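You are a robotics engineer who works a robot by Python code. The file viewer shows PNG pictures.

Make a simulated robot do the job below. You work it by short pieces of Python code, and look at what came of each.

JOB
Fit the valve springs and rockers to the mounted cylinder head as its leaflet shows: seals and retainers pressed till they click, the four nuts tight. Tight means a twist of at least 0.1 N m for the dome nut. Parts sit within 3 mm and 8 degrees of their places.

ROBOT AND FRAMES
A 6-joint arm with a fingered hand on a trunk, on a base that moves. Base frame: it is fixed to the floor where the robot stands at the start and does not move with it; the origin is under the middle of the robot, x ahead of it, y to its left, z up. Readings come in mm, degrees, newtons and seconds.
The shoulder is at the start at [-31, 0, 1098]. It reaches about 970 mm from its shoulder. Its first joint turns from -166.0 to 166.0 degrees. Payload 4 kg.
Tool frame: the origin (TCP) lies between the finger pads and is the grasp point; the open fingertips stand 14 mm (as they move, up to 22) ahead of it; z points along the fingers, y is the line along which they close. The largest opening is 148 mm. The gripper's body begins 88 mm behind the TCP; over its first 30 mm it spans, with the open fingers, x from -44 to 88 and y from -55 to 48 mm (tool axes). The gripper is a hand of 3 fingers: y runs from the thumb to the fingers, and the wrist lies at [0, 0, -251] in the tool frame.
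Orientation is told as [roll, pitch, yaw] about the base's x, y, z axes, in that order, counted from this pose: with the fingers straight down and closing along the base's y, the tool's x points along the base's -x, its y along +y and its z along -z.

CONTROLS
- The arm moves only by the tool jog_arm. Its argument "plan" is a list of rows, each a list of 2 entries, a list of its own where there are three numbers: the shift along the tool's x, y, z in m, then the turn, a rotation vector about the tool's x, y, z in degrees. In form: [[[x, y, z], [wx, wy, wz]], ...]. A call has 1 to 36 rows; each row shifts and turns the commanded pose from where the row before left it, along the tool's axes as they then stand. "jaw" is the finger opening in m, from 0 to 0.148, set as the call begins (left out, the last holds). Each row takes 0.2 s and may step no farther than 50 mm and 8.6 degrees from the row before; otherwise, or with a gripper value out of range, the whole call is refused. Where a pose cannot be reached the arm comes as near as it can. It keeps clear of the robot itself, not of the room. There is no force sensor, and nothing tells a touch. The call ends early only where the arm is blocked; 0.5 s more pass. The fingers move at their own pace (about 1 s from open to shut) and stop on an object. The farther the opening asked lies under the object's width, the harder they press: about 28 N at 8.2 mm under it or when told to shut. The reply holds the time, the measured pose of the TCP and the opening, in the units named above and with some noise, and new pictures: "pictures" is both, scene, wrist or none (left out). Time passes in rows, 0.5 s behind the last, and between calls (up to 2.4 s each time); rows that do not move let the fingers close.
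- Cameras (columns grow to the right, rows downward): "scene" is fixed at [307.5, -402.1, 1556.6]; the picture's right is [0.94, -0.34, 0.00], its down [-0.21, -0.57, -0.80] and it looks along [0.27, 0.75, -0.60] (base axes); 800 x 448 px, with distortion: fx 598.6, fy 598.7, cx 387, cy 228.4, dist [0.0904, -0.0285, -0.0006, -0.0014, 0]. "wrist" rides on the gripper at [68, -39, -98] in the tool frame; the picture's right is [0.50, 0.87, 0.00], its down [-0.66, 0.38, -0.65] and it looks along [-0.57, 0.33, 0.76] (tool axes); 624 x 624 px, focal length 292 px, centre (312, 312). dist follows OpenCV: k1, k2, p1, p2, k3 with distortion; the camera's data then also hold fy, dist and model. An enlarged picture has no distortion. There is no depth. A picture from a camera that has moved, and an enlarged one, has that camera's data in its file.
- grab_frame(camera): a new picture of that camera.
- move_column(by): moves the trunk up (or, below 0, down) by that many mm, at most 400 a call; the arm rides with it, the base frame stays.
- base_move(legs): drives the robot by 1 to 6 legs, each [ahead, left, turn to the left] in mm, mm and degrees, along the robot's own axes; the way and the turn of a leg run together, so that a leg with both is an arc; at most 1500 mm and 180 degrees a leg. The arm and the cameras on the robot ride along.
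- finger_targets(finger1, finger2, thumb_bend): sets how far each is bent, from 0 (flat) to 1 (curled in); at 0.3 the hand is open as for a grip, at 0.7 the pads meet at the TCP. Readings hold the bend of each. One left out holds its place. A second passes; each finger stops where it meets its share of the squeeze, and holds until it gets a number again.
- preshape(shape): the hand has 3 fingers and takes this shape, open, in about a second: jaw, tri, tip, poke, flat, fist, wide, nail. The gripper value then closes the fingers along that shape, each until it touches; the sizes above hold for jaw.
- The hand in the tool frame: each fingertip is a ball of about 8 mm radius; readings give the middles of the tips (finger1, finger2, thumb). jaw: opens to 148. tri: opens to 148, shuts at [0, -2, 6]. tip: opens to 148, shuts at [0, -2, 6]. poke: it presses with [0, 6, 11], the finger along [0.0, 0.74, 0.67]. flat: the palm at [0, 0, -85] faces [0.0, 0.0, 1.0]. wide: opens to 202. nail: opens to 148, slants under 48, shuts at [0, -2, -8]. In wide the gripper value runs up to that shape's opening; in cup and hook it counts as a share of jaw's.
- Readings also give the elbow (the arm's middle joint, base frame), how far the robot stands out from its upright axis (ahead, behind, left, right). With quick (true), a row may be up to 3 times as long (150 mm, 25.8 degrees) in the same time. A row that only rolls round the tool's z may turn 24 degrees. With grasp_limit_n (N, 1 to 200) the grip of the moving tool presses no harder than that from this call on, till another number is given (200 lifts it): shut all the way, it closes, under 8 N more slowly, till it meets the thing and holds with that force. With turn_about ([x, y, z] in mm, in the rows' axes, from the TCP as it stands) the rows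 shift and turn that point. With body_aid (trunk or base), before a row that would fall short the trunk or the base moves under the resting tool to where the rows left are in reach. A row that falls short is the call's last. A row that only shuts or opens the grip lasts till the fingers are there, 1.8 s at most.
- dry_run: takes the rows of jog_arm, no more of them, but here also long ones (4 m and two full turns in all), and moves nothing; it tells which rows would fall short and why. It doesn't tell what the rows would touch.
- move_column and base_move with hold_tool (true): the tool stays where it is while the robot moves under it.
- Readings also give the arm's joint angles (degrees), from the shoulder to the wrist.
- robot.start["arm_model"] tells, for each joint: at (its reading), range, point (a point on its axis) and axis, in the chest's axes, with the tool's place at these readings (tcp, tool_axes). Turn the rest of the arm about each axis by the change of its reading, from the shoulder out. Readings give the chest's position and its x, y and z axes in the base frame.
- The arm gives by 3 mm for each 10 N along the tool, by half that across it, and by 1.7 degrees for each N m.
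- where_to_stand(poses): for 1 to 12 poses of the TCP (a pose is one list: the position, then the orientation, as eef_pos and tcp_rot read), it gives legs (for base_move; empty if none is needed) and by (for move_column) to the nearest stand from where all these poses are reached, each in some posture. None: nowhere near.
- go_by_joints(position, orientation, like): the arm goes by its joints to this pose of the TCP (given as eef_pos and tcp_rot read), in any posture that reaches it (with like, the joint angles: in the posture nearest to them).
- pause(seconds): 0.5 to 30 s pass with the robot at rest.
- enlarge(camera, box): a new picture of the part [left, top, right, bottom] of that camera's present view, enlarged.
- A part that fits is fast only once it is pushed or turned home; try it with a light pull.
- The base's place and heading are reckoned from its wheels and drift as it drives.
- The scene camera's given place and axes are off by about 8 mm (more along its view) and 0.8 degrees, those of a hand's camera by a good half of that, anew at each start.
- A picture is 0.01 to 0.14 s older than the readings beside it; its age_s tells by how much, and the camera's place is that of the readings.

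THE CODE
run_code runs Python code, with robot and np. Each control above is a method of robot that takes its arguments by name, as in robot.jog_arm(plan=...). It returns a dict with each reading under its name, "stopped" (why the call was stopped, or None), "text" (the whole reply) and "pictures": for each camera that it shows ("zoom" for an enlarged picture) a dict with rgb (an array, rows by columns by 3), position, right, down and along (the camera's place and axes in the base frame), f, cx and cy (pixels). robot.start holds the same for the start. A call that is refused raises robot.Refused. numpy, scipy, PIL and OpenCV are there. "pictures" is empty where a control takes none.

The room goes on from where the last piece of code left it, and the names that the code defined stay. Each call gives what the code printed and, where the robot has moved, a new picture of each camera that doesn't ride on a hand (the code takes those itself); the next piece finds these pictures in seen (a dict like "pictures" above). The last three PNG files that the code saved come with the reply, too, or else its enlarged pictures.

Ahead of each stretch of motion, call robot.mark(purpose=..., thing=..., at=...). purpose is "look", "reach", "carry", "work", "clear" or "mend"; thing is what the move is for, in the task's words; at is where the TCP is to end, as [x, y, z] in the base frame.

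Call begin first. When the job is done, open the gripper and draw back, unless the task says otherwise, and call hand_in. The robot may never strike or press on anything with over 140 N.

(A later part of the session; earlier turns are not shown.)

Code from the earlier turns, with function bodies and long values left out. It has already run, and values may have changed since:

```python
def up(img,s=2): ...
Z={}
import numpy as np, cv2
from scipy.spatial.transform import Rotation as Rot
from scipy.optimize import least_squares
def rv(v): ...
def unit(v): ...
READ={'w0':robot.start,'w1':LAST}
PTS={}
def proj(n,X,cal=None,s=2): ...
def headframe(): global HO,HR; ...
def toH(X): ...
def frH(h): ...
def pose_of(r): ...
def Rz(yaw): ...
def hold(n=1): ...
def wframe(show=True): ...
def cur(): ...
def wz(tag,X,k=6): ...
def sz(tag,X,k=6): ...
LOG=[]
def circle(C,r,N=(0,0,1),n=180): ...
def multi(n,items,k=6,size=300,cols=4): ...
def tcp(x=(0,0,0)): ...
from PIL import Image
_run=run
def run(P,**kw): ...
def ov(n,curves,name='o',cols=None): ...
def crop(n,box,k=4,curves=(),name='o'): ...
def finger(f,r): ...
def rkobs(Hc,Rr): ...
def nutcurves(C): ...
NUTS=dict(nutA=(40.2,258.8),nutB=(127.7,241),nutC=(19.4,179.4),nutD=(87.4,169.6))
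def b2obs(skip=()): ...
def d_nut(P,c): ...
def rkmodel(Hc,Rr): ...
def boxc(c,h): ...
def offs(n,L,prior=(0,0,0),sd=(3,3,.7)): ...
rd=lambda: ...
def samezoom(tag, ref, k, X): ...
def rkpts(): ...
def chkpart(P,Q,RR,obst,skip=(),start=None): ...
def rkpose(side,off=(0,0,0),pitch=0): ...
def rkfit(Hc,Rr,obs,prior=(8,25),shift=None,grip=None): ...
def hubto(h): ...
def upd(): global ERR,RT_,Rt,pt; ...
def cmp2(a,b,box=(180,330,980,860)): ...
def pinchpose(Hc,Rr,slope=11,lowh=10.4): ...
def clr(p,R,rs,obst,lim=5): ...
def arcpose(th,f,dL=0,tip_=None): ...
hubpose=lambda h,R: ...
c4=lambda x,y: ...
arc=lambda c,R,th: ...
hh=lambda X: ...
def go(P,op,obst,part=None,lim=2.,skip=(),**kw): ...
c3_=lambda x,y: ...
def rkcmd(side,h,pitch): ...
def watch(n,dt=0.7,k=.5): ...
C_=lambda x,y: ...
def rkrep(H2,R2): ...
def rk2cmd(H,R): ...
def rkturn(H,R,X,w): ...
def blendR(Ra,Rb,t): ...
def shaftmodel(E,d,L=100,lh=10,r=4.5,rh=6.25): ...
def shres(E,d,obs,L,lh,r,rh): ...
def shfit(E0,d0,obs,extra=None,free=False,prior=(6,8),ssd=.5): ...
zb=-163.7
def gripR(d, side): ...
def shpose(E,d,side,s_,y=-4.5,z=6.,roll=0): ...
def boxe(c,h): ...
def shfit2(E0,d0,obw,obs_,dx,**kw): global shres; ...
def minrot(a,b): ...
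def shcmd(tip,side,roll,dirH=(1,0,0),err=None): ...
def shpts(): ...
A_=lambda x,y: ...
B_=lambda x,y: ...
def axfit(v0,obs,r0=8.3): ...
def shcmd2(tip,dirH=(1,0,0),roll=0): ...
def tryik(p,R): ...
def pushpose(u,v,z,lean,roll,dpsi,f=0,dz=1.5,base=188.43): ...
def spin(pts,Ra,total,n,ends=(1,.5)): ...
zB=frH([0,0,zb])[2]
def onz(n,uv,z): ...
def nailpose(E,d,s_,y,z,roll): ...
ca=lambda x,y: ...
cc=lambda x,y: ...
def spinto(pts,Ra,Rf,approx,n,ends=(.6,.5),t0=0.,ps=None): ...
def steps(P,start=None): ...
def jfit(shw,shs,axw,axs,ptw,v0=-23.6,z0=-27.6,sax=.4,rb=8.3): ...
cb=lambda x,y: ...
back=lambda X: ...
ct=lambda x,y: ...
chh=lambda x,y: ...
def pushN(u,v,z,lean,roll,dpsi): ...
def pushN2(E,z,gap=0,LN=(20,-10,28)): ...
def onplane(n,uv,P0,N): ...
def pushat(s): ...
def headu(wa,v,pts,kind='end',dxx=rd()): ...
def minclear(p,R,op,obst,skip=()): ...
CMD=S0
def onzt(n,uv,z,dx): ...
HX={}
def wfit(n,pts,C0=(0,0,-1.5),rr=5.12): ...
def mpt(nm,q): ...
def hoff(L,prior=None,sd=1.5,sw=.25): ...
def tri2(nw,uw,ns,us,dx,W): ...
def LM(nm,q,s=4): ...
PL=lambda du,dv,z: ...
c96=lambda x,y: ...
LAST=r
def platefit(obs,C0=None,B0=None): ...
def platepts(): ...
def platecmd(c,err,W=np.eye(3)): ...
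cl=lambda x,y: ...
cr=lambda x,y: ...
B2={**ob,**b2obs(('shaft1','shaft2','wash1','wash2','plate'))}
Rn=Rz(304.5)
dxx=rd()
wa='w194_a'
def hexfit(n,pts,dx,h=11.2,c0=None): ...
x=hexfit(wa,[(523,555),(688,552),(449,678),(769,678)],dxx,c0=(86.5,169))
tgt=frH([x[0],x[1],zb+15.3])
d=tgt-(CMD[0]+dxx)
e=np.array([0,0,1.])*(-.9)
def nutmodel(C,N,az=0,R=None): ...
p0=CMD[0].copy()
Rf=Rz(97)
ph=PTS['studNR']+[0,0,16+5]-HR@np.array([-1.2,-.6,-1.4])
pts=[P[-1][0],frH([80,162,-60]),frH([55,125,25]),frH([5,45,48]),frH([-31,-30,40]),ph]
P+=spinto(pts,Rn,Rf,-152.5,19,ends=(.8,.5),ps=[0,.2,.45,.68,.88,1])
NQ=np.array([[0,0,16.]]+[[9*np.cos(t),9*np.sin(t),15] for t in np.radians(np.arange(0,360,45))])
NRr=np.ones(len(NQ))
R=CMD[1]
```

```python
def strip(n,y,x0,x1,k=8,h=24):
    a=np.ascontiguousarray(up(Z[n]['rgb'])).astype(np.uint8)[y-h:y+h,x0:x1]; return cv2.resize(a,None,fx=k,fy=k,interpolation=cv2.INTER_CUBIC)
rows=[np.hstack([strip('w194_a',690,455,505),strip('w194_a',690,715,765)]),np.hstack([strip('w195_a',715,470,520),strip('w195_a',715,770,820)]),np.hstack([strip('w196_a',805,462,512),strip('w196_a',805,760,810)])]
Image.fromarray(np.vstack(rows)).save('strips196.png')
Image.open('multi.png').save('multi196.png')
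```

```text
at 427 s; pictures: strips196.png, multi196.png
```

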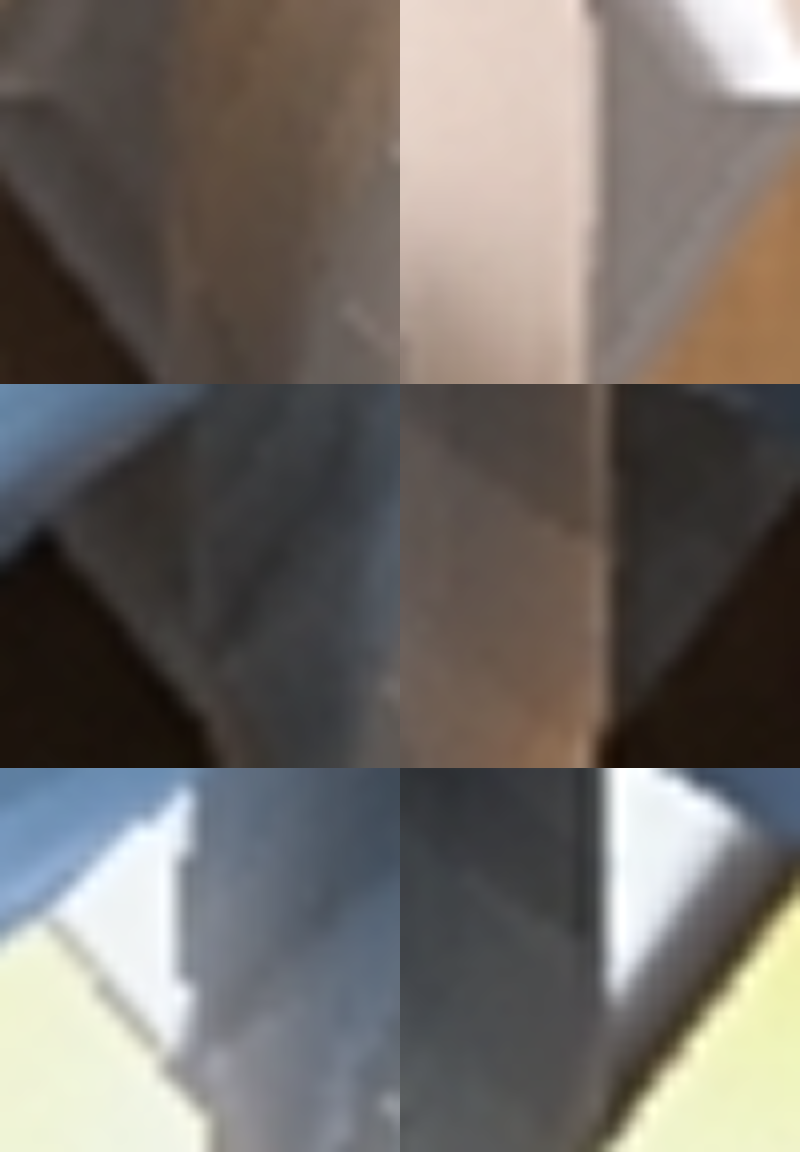

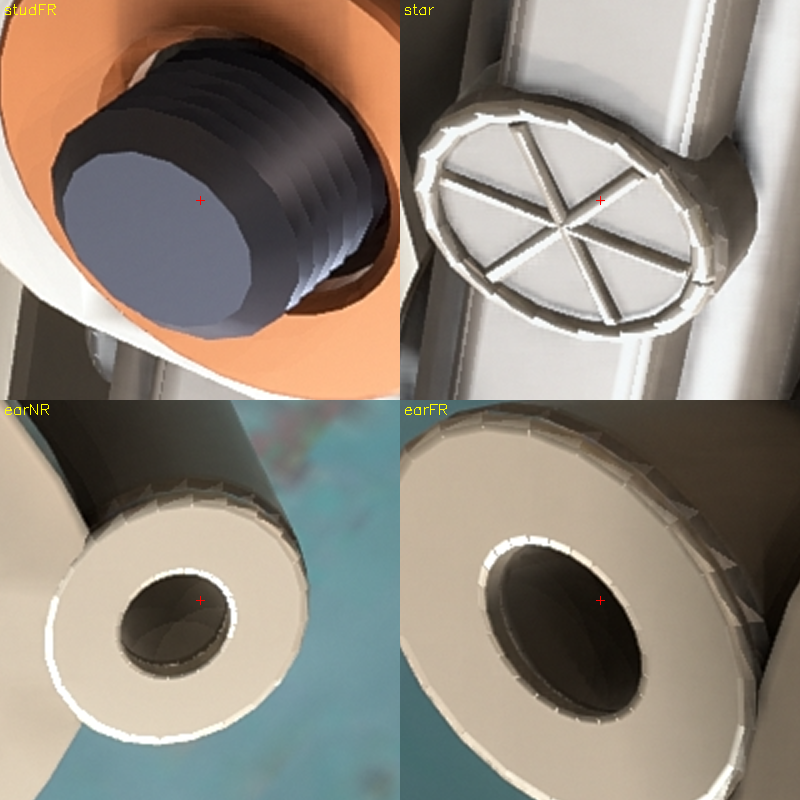

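```python
def nutfeat(n,C,N,R,D):
    """picture features of a nut seen with a flat toward the hand camera: dome left, right, far; hex top, hex foot, flange near edge"""
    e=R@np.array([.866,-.5,0]); e=unit(e-N*(e@N))
    q=proj(n,circle(C+N*12.3,D[0],N,181)); far=proj(n,circle(C+N*16,D[1],N,181))[:,1].max()
    return np.array([q[:,0].min(),q[:,0].max(),far,proj(n,C+N*D[2]+e*7.02)[1],proj(n,C+N*D[3]+e*7.02)[1],proj(n,circle(C,D[4],N,181))[:,1].min()])
o194=np.array([476.5,740,825,553.5,459,407])
s=least_squares(lambda x:np.r_[nutfeat('w194_a',frH([86.33+x[5],168.58+x[6],zb])-dxx,np.array([0,0,1.]),Rn,x[:5])-o194,(x[2]-11.4)*20,x[5:]*3],[6.8,6,11.4,1.5,9.1,0,0]); ND=s.x[:5]; print(s.x.round(2),s.fun.round(1))
def nutin(n,o,z0=16,sz_=1.2):
    p,R=CMD
    def mod(x): return p+R@np.array([x[0],x[1],z0+x[2]]),unit(R@np.array([np.radians(x[3]),np.radians(x[4]),-1]))
    s=least_squares(lambda x:np.r_[np.nan_to_num(nutfeat(n,*mod(x),R,ND)-np.array(o,float))/1.2,x[:2]/1.,x[2]/sz_,x[3:]/1.5],np.zeros(5)); sd=np.sqrt(np.diag(np.linalg.inv(s.jac.T@s.jac)))
    x=s.x; print('nut base in tool',np.r_[x[:2],z0+x[2]].round(2),'tilt',x[3:].round(1),'sd',sd.round(2),'res',s.fun[:6].round(1)); return np.r_[x[:2],z0+x[2]]
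NIN=nutin('w196_a',[485,786,953,650,526,467])
dx2,W=hoff([LM('studFR',(157,239)),LM('star',(564,227)),LM('earNR',(177,624),6),LM('earFR',(563,629),8)])
Xn=CMD[0]+dx2+W@CMD[1]@NIN; print('nut base',toH(Xn),'stud',toH(PTS['studNR']))
crop('w196_a',(500,330,800,530),4,[CMD[0]+(circle(PTS['studNR']+[0,0,z],r_,[0,0,1])-CMD[0]-dx2)@W for z,r_ in ((-8,4),(-4,4))],'c196s')
```

```text
[ 6.63  5.85 11.4   1.57  9.14 -0.12  0.06] [ 0.   0.  -0.   0.1 -0.  -0.  -0.  -0.4  0.2]
nut base in tool [-0.4   1.23 14.42] tilt [ 0.8 -0.2] sd [0.25 0.27 0.31 0.8  1.26] res [-1.   1.  -1.1  0.7  0.2  0.1]
hand offset (H) [-0.77 -1.44 -1.05] turn [0.02 0.02 0.03] sd [0.18 0.31 0.34] res [-0.1 -0.5  0.4  0.7 -0.1  0.   0.  -0.3]
nut base [-37.81 -40.42   6.89] stud [-37.03 -40.03  -0.04]
at 427 s; pictures: c196s.png
```

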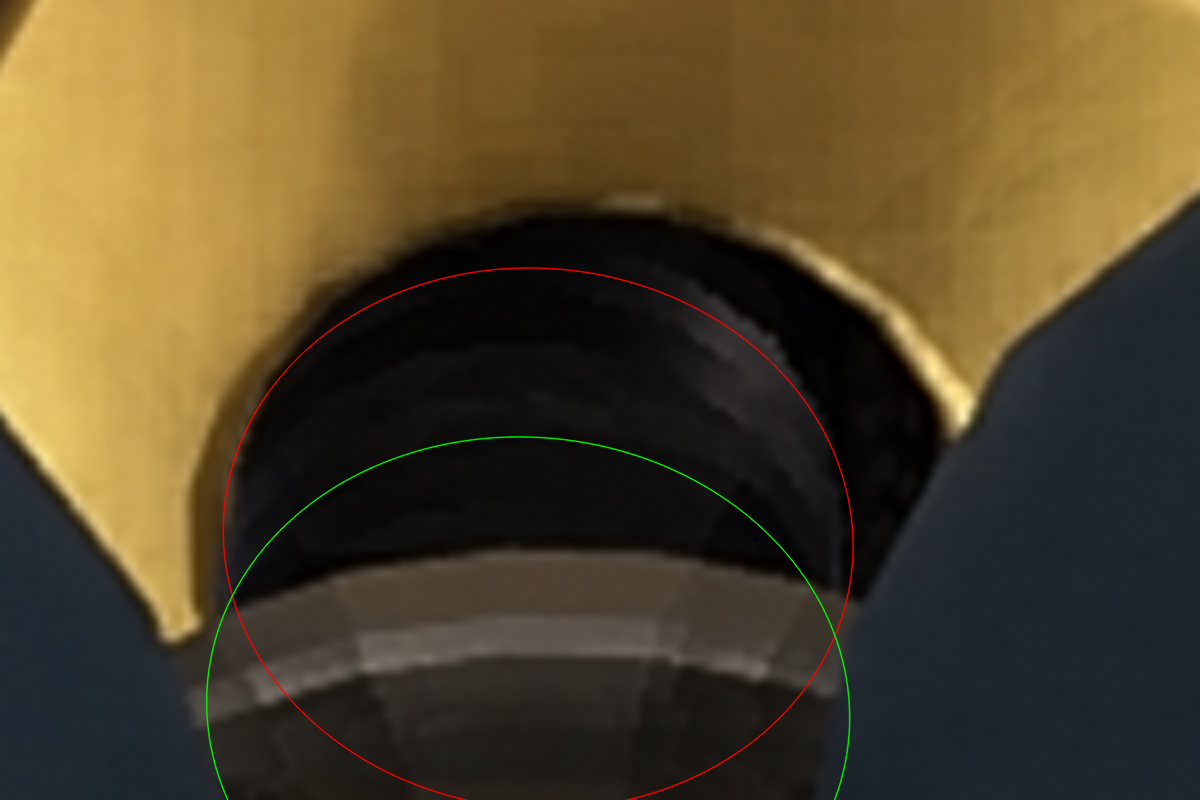

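```python
def nutlook(stud,tag='a',show=True):
    wframe(False); wz(tag,tcp([0,0,14]),5)
    multi('wrist',[(k,PTS[k]) for k in LMS],k=6,size=400,cols=len(LMS)); Image.open('multi.png').save('multi%s.png'%cur())
LMS=('studFR','star','earNR')
p0=CMD[0].copy(); d=PTS['studNR']-Xn; print(d@HR)
r=run([(p0+d*[1,1,0]+[0,0,-z],Rf) for z in (3,6,8,9.5)])
print(LAST['fingertips'],rd()@HR)
nutlook('NR')
```

```text
[ 0.79  0.4  -6.93]
t 427.8 pos [595.  287.4 995.3] rot [0.1, 0.0, 96.8] grip 10.3 | meas-cmd (tool) [0.81 2.86 0.87] [-0.1 -0.   0.2] stopped None
[[10.9, 6.7, 6.0], [-11.3, 6.4, 4.6], [-0.1, -10.3, 4.3]] [-1.74  0.1  -0.67]
frame w197
at 428 s; pictures: scene, w197_a.png, multi.png, multiw197.png
```

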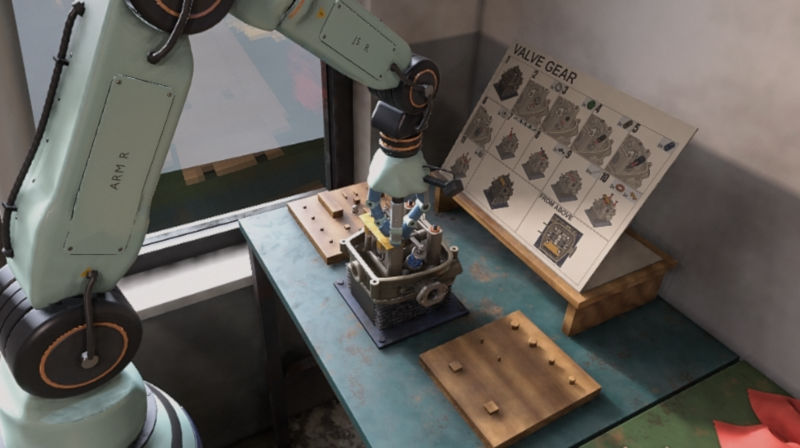

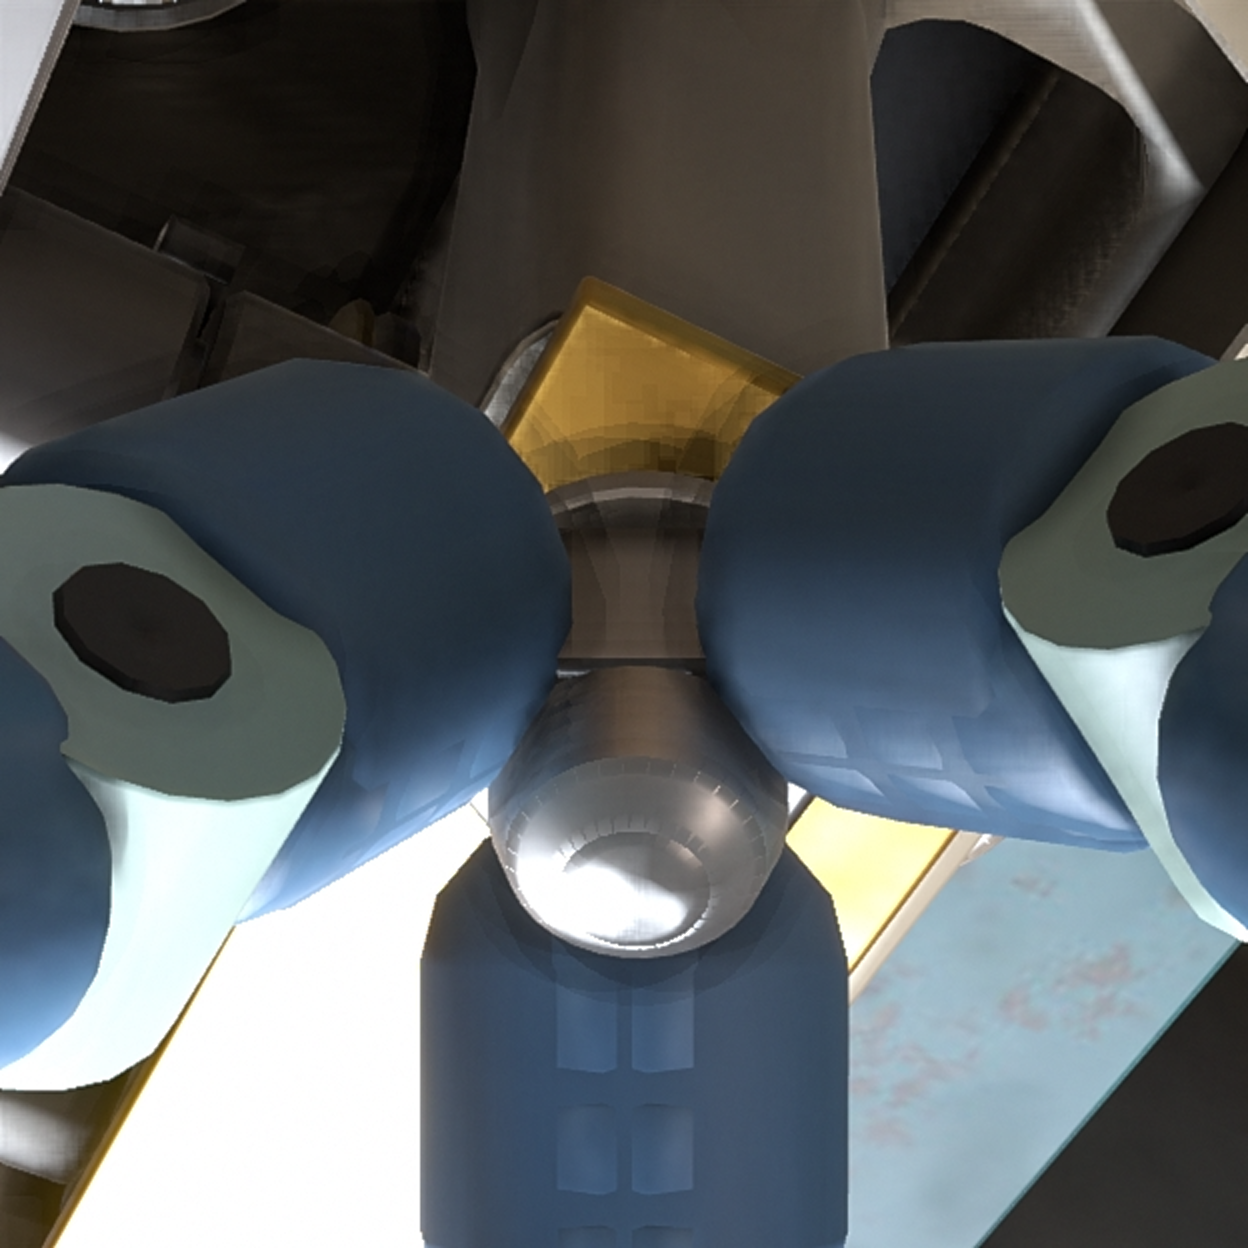

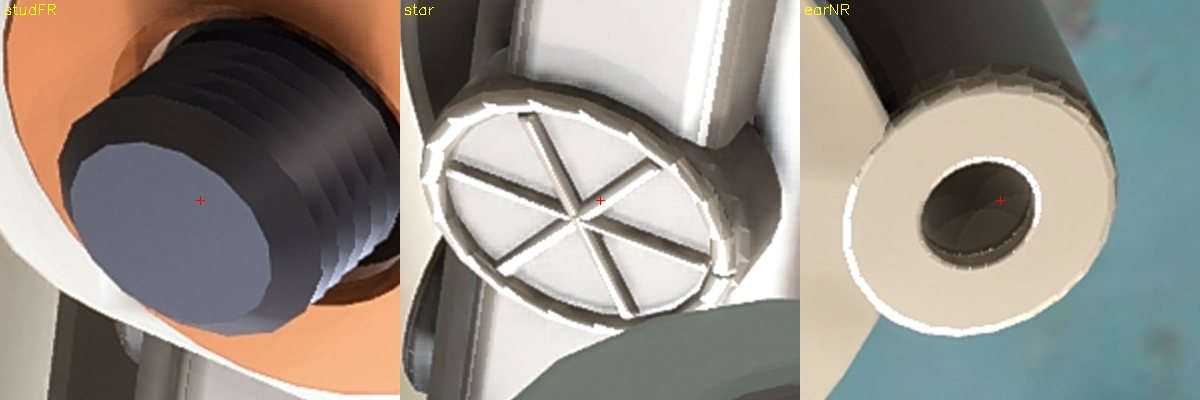

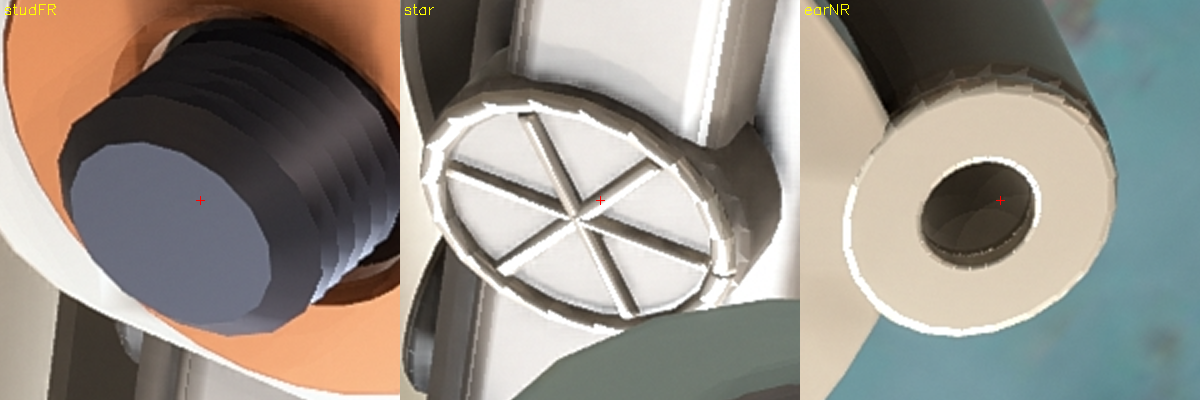

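```python
NIN2=nutin('w197_a',[488,788.5,958,658,531,472])
dx2,W=hoff([LM('studFR',(171,233)),LM('star',(574,218)),LM('earNR',(980,213),6)])
Xn=CMD[0]+dx2+W@CMD[1]@NIN2; print('nut base',toH(Xn),'stud',toH(PTS['studNR']))
sz('g',frH([-30,-30,0]),6)
```

```text
nut base in tool [-0.57  1.43 14.51] tilt [0.1 0.2] sd [0.24 0.27 0.3  0.8  1.26] res [-0.9  0.8 -0.8  0.4  0.2  0.1]
hand offset (H) [-0.55 -1.22 -0.36] turn [0.09 0.11 0.02] sd [0.2  0.3  0.34] res [-0.4 -0.7  0.6  0.6 -0.2  0.4]
nut base [-37.03 -39.62  -2.01] stud [-37.03 -40.03  -0.04]
s107_g
at 428 s; pictures: s107_g.png
```

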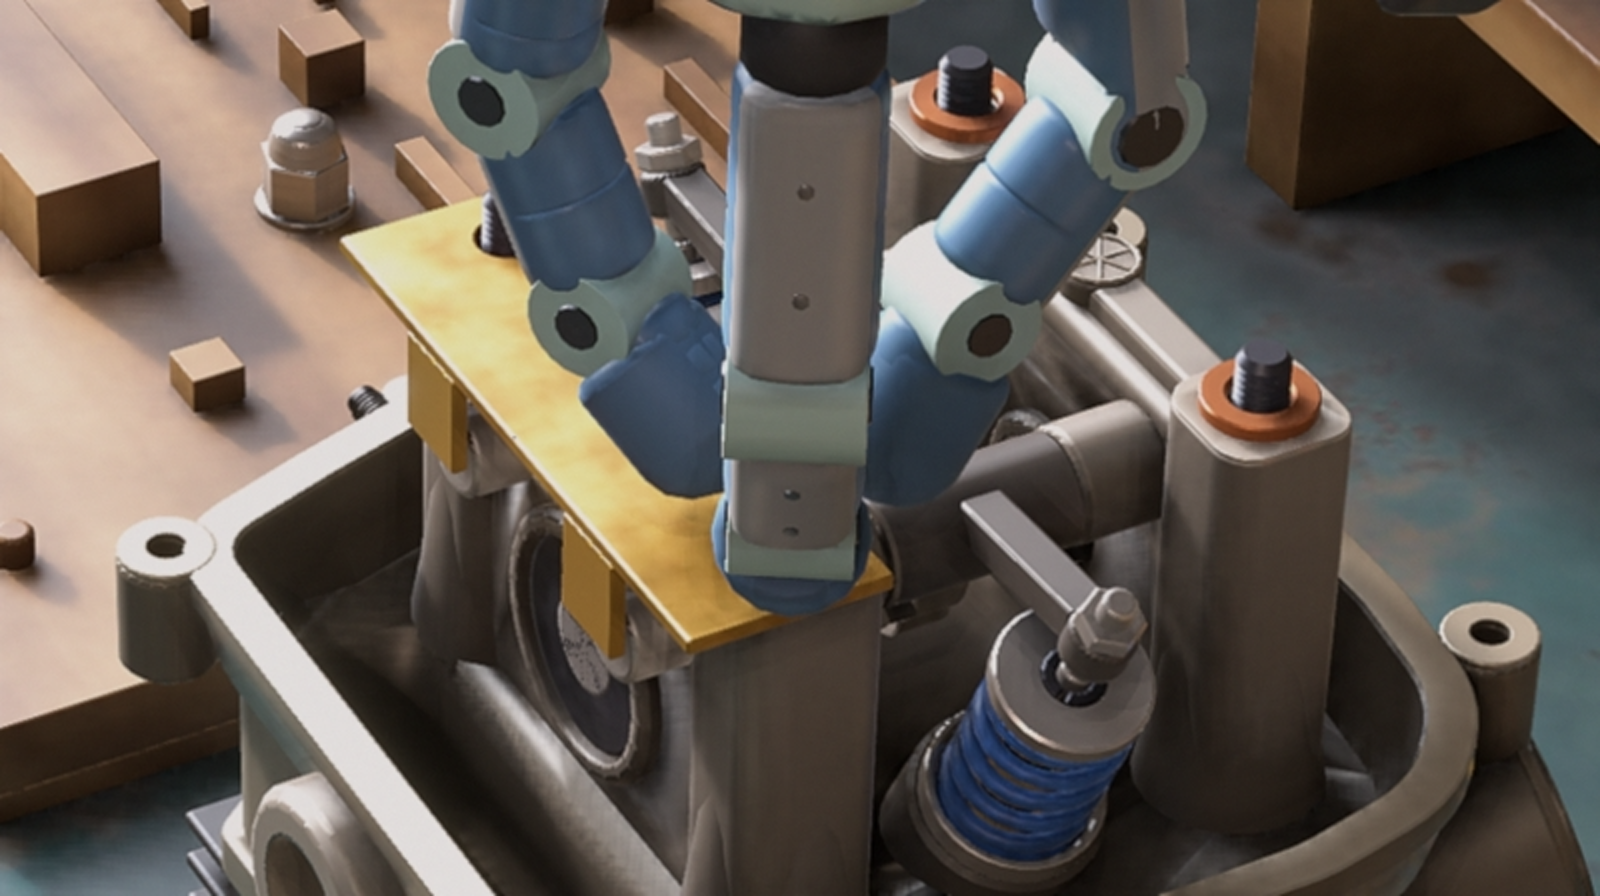

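```python
def nutlook():
    wframe(False); wz('a',tcp([0,0,14]),5)
    multi('wrist',[(k,PTS[k]) for k in LMS],k=6,size=400,cols=len(LMS))
p0=CMD[0].copy()
r=run([(p0+[0,0,-z],Rf) for z in (1.5,3)])
print(LAST['fingertips'],rd()@HR)
LMS=('studFR','star','earNR'); nutlook()
```

```text
t 428.4 pos [595.5 287.3 995.6] rot [0.0, 0.0, 96.8] grip 10.8 | meas-cmd (tool) [ 0.97  2.37 -2.43] [0.  0.  0.2] stopped None
[[10.9, 6.7, 6.0], [-11.3, 6.4, 4.6], [-0.1, -10.3, 4.3]] [-1.26 -0.07  2.63]
frame w198
at 428 s; pictures: scene, w198_a.png, multi.png
```

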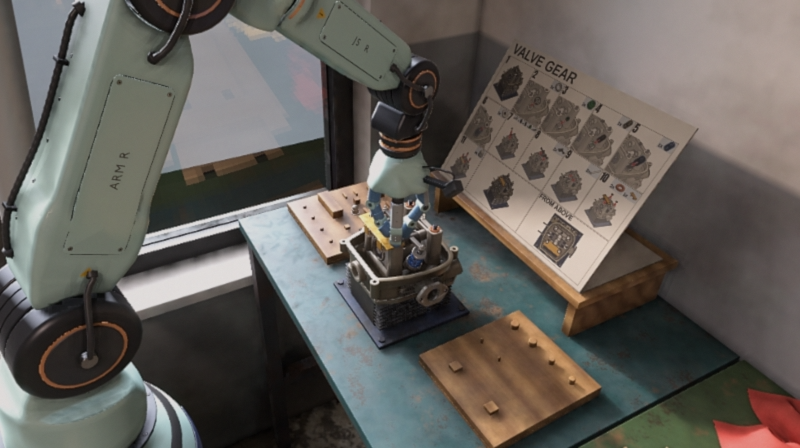

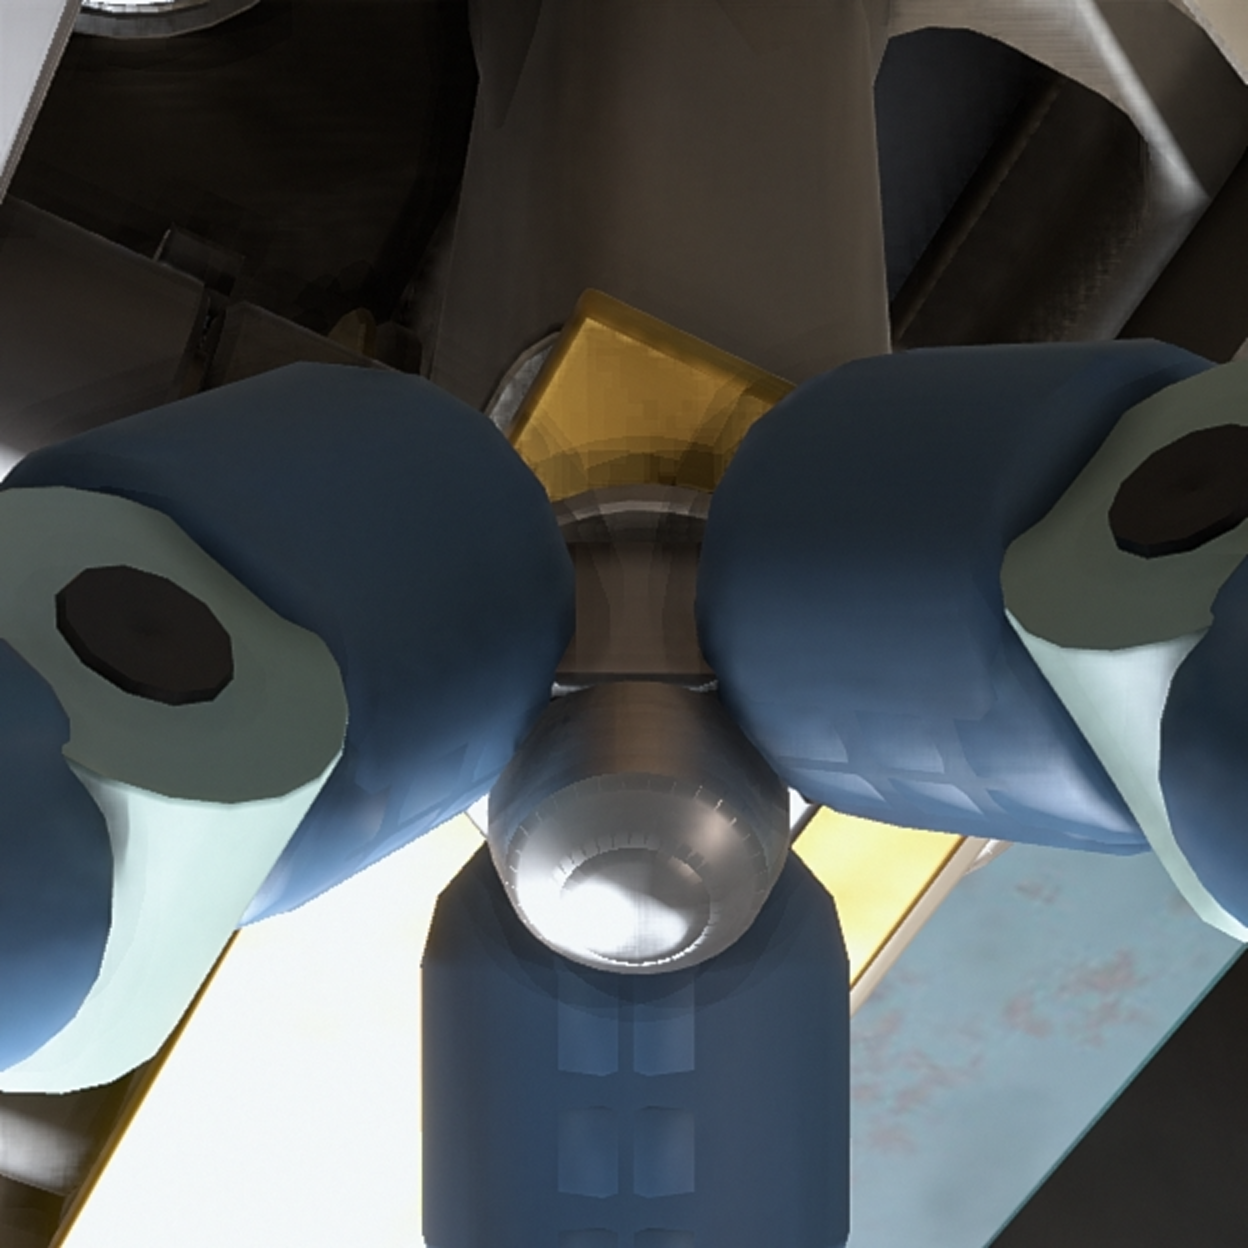

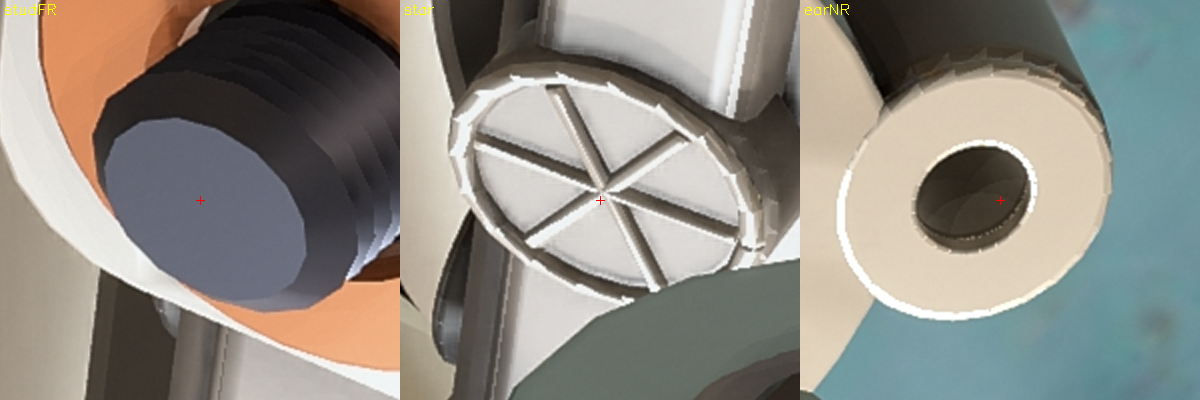

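```python
NIN2=nutin('w198_a',[488,790,974,674,543,483],z0=14)
dx2,W=hoff([LM('studFR',(205,209)),LM('star',(602,192)),LM('earNR',(975,196),6)])
Xn=CMD[0]+dx2+W@CMD[1]@NIN2; print('nut base',toH(Xn),'true tcp',toH(CMD[0]+dx2),'cmd',toH(CMD[0]))
print(LAST['joint angles'],LAST["joints allow a turn about the tool's z of"])
import dis; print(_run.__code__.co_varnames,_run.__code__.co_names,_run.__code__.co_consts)
```

```text
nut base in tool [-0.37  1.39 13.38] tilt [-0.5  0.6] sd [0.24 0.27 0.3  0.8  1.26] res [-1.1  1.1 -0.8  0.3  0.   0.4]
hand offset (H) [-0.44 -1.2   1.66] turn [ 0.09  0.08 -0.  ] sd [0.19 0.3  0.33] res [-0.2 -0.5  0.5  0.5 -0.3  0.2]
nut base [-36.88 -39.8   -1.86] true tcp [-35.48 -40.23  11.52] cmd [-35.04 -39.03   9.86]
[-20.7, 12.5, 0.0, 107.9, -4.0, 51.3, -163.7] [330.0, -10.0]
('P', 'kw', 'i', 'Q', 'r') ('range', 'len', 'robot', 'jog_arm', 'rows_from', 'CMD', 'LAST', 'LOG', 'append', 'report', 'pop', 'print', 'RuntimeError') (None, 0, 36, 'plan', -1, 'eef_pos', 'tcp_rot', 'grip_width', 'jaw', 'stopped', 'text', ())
at 428 s; pictures: none, as the robot has not moved
```

```python
def screw(rows,about=(0,0),**kw):
    """rows: (down mm, clockwise deg) about the point 'about' of the tool's xy"""
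    global CMD,LAST
    plan=[[[0,0,dz/1000],[0,0,a]] for dz,a in rows]; c=np.array([about[0],about[1],0.])
    r=robot.jog_arm(plan=plan,turn_about=c.tolist(),**kw); LAST=r
    p,R=CMD; q=p+R@c
    for dz,a in rows: q=q+R[:,2]*dz; R=R@rv([0,0,a])
    CMD=(q-R@c,R); LOG.append(('screw',rows))
    pm,Rm=pose_of(r)
    print('t',r['time_s'],'stopped',r['stopped'],'rd',(rd()@HR).round(2),'rot err',np.degrees(Rot.from_matrix(R.T@Rm).as_rotvec()).round(2),'j7',r['joint angles'][6],'tips',r['fingertips'])
    if 'out of reach' in r['text'] or r['stopped']: print('!!!',r['text'])
    return r
robot.mark(purpose='work',thing='first dome nut',at=(PTS['studNR']+[0,0,6]).round(0).tolist())
r=screw([(-.8,6),(0,18)]+[(0,24)]*4,about=(-.4,1.3))
wframe(); wz('a',tcp([0,0,14]),5); sz('g',frH([-30,-30,0]),6)
```

```text
t 430.0 stopped None rd [ 0.89 -0.69  0.83] rot err [-0.  -0.3 -0.1] j7 -43.7 tips [[10.9, 6.3, 5.9], [-11.3, 6.4, 4.6], [-0.1, -10.3, 4.3]]
frame w199
s108_g
at 430 s; pictures: scene, w199.png, w199_a.png, s108_g.png
```

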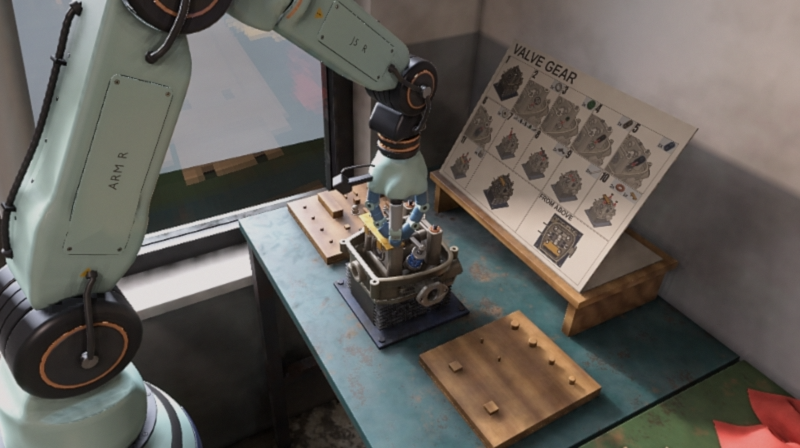

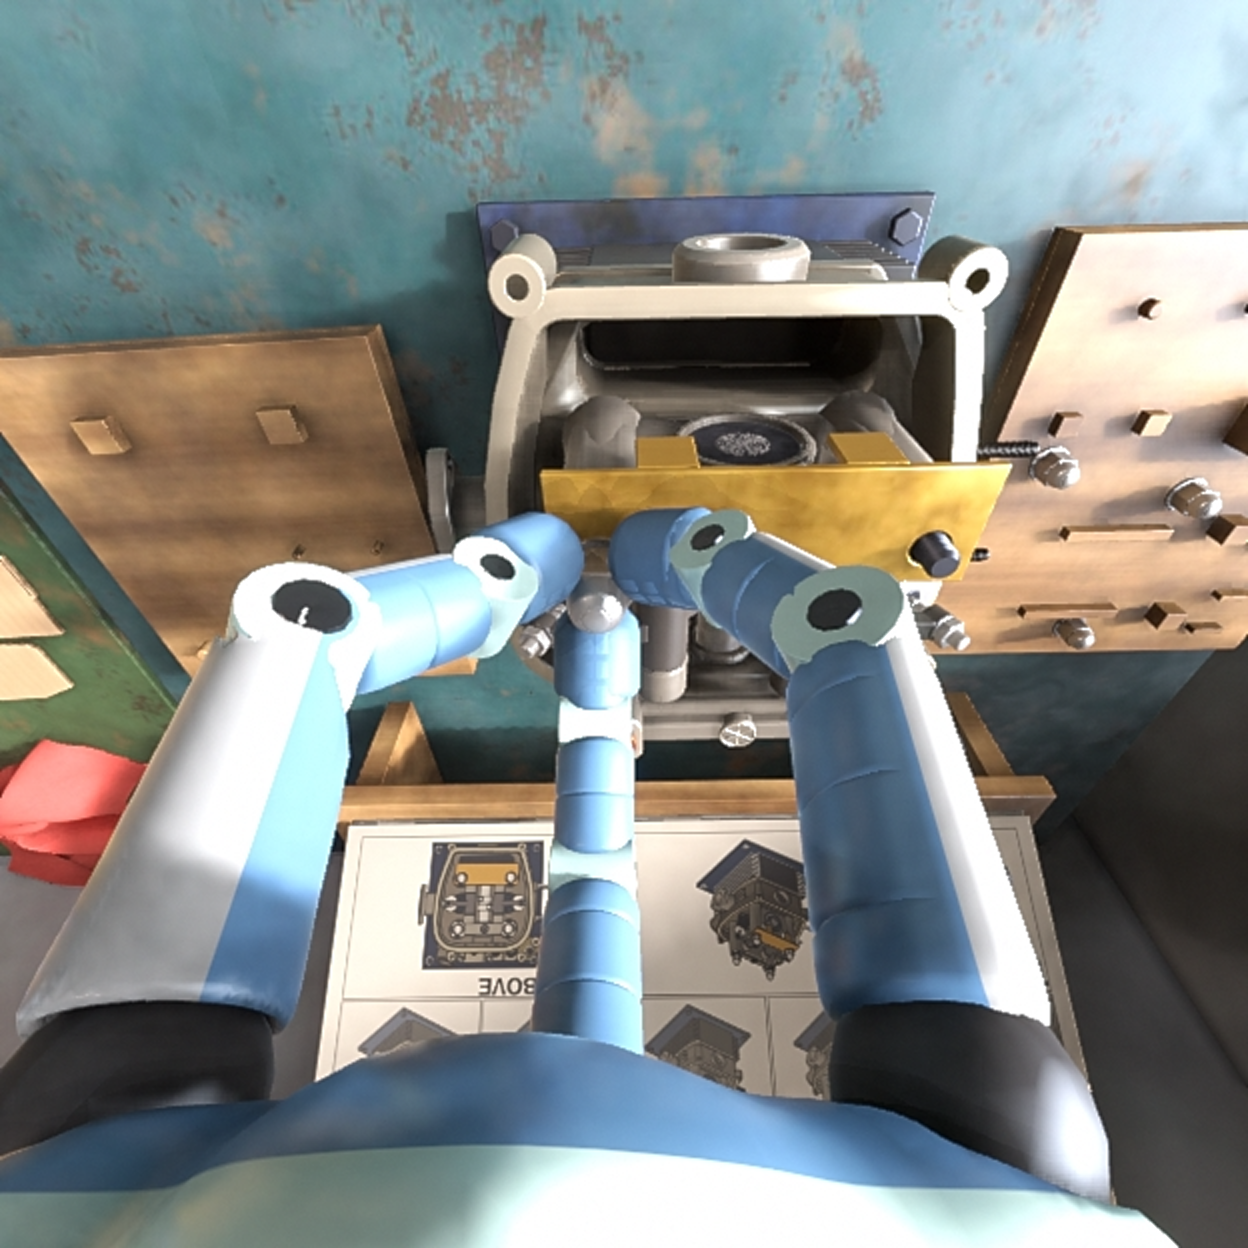

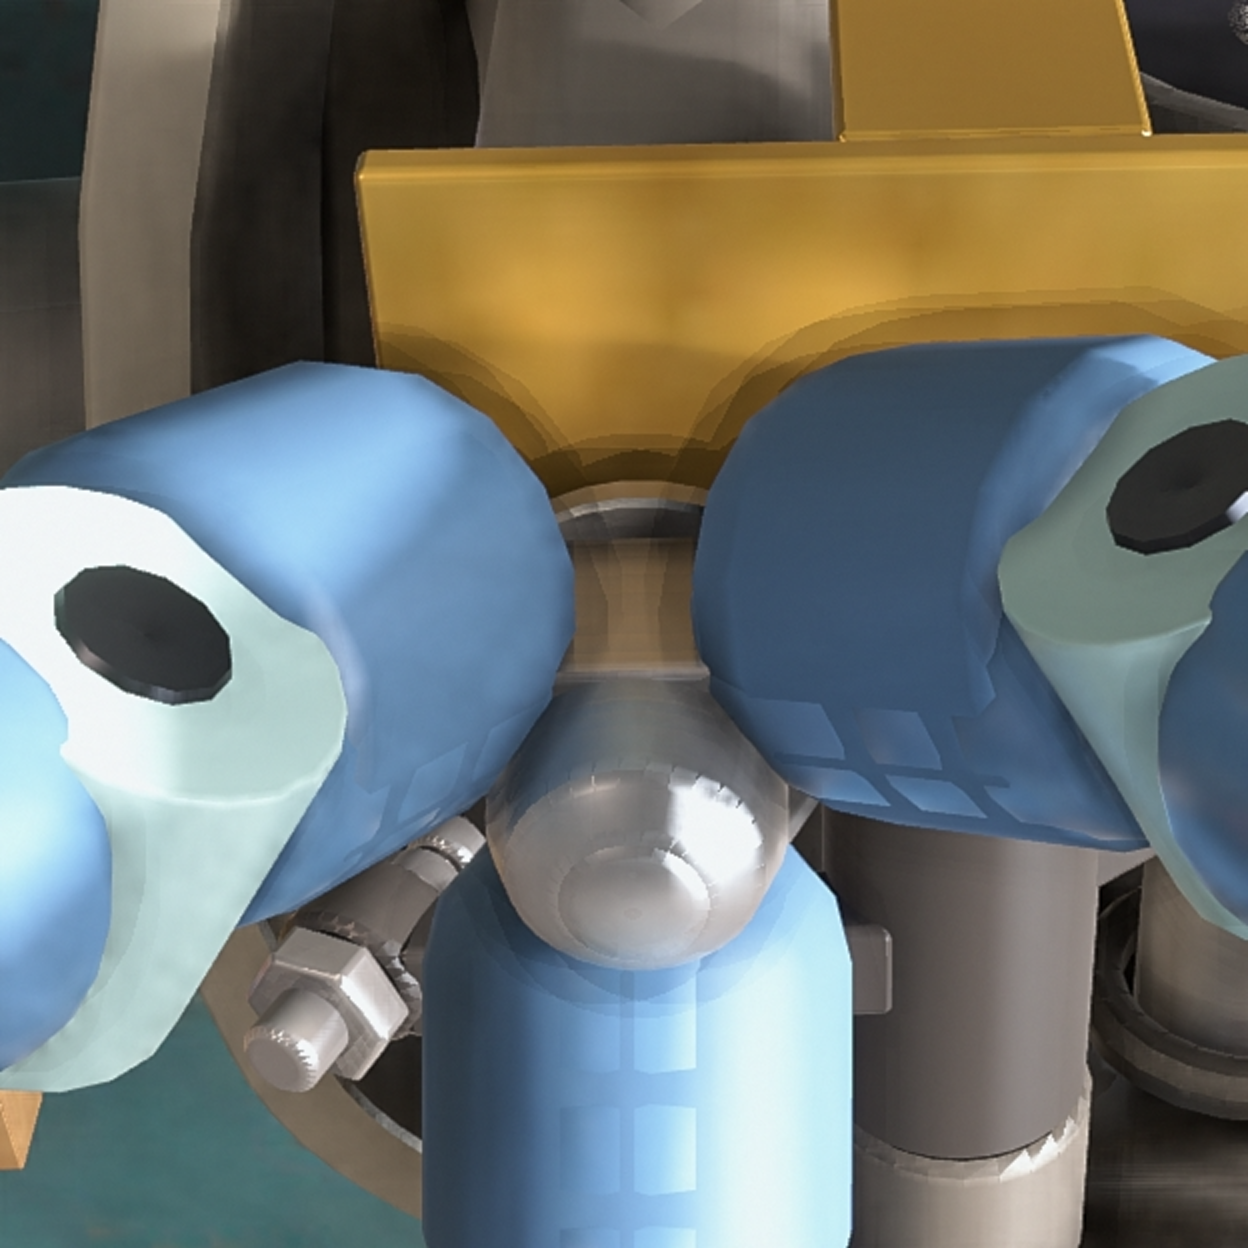

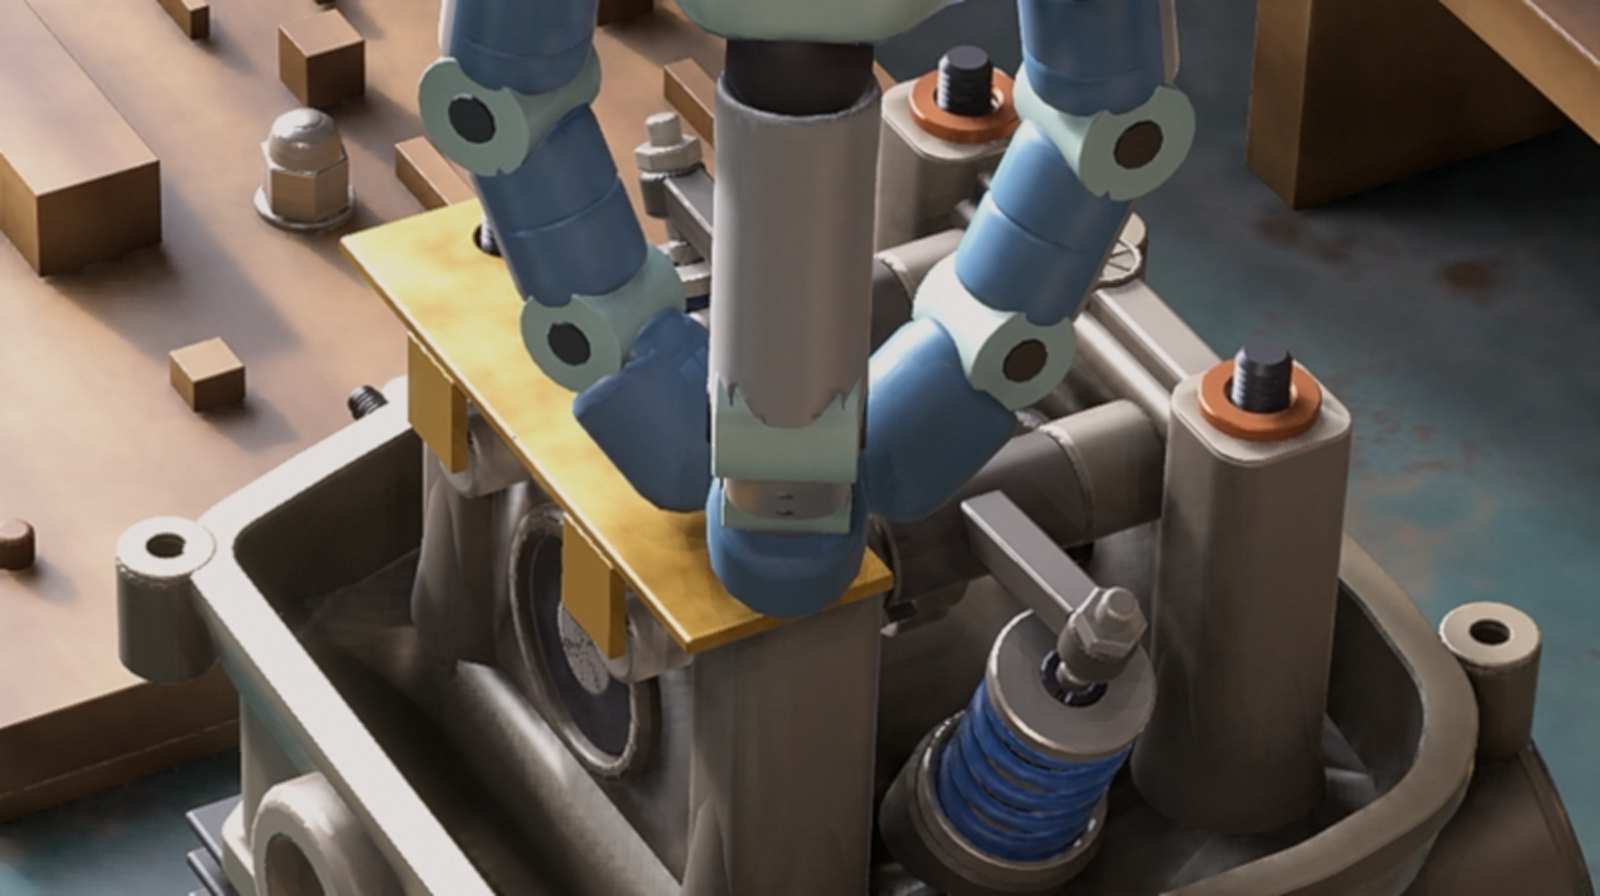

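```python
LMS=('studNL','star','earNR','earNL'); multi('wrist',[(k,PTS[k]) for k in LMS],k=6,size=400,cols=4); Image.open('multi.png').save('multi199.png')
```

```text
at 430 s; pictures: multi.png, multi199.png
```

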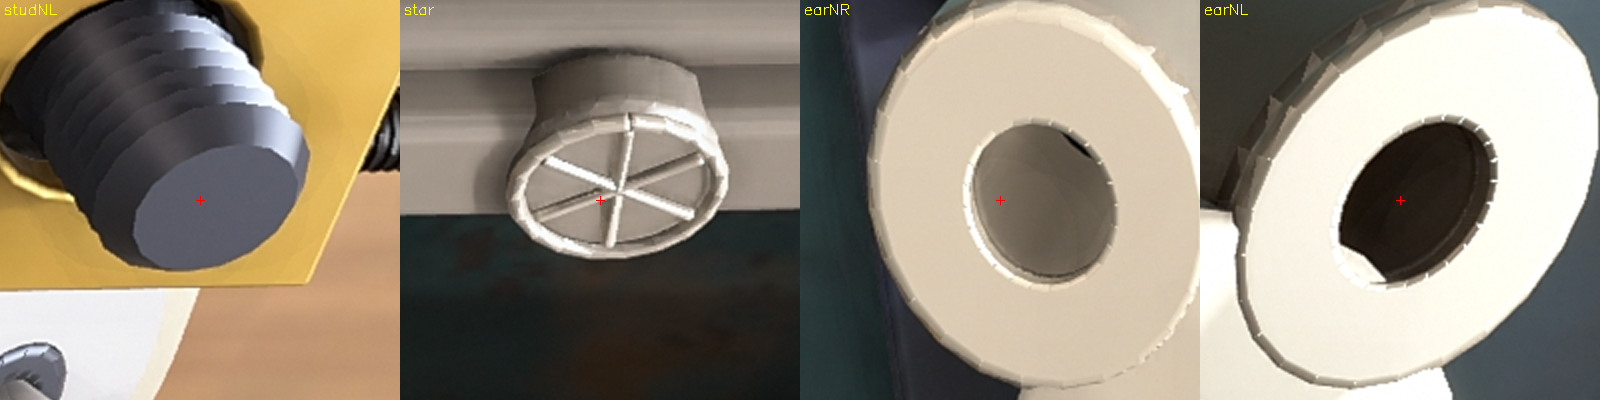

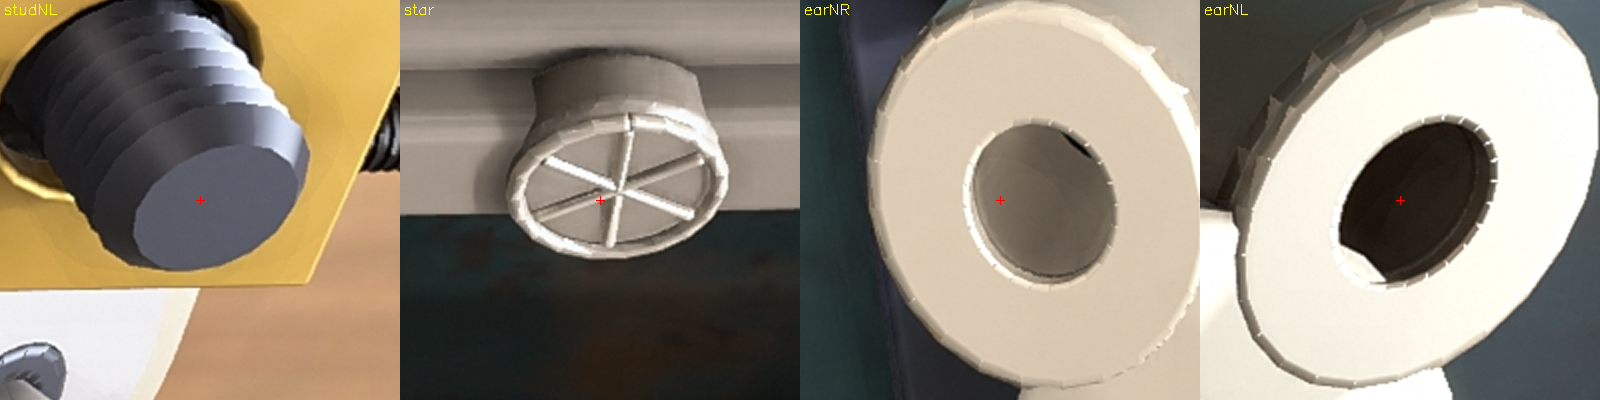

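```python
import inspect
dx,W=hoff([LM('studNL',(215,207)),LM('star',(620,192)),LM('earNR',(1041,204),6),LM('earNL',(1416,202),6)])
print(dx,W)
r=nutin('w199_a',[486,788,970,670,538,480],z0=13.6)
print(r)
print(CMD)
```

```text
hand offset (H) [-0.65 -1.11  0.88] turn [-0.1  -0.19  0.01] sd [0.22 0.23 0.27] res [ 0.5 -1.2 -0.6 -0.  -1.   0.5  0.8  1.3]
[-0.48 -1.19  0.88] [[ 1. -0. -0.]
 [ 0.  1.  0.]
 [ 0. -0.  1.]]
nut base in tool [-0.29  1.27 13.5 ] tilt [-0.6  0.5] sd [0.24 0.27 0.3  0.8  1.26] res [-1.1  1.1 -0.8  0.2  0.9 -0.4]
[-0.29  1.27 13.5 ]
(array([595.52, 287.75, 993.97]), array([[-0.92,  0.39,  0.  ],
       [ 0.39,  0.92,  0.  ],
       [ 0.  ,  0.  , -1.  ]]))
at 430 s; pictures: none, as the robot has not moved
```

```python
NIN=r
Xn=CMD[0]+dx+W@CMD[1]@NIN
print(toH(Xn), toH(PTS['studNR']), toH(CMD[0]))
print(LOG[-6:])
from PIL import Image
import os
print(sorted(os.listdir('.'),key=lambda f:os.path.getmtime(f))[-12:])
wframe(True); sz('s',frH([-37.1,-40,0]),6)
```

```text
[-37.05 -39.71  -1.96] [-37.03 -40.03  -0.04] [-37.35 -39.5   10.66]
[((array([687.54, 512.42, 836.22]), array([[-0.57,  0.82,  0.  ],
       [ 0.82,  0.57,  0.  ],
       [ 0.  ,  0.  , -1.  ]])), [686.4, 511.0, 835.6], [0.1, -0.1, -55.8], 26.4), ((array([687.54, 512.42, 836.22]), array([[-0.57,  0.82,  0.  ],
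       [ 0.82,  0.57,  0.  ],
       [ 0.  ,  0.  , -1.  ]])), [686.3, 511.0, 835.4], [0.1, -0.1, -55.8], 10.0), ((array([ 597.02,  288.05, 1005.67]), array([[ 0.12, -0.99,  0.  ],
       [-0.99, -0.12,  0.  ],
       [ 0.  ,  0.  , -1.  ]])), [596.1, 288.1, 1003.9], [0.0, 0.0, 97.2], 10.2), ((array([597.74, 288.55, 996.17]), array([[ 0.12, -0.99,  0.  ],
       [-0.99, -0.12,  0.  ],
       [ 0.  ,  0.  , -1.  ]])), [595.0, 287.4, 995.3], [0.1, 0.0, 96.8], 10.3), ((array([597.74, 288.55, 993.17]), array([[ 0.12, -0.99,  0.  ],
       [-0.99, -0.12,  0.  ],
       [ 0.  ,  0.  , -1.  ]])), [595.5, 287.3, 995.6], [0.0, 0.0, 96.8], 10.8), ('screw', [(-0.8, 6), (0, 18), (0, 24), (0, 24), (0, 24), (0, 24)])]
['s107_g.png', 'w198_a.png', 'w199.png', 'w199_a.png', 's108_g.png', 'pics', 'multi.png', 'multi199.png', '.shown', '.new', '.mark', '.link']
frame w200
s109_s
at 430 s; pictures: w200.png, s109_s.png
```

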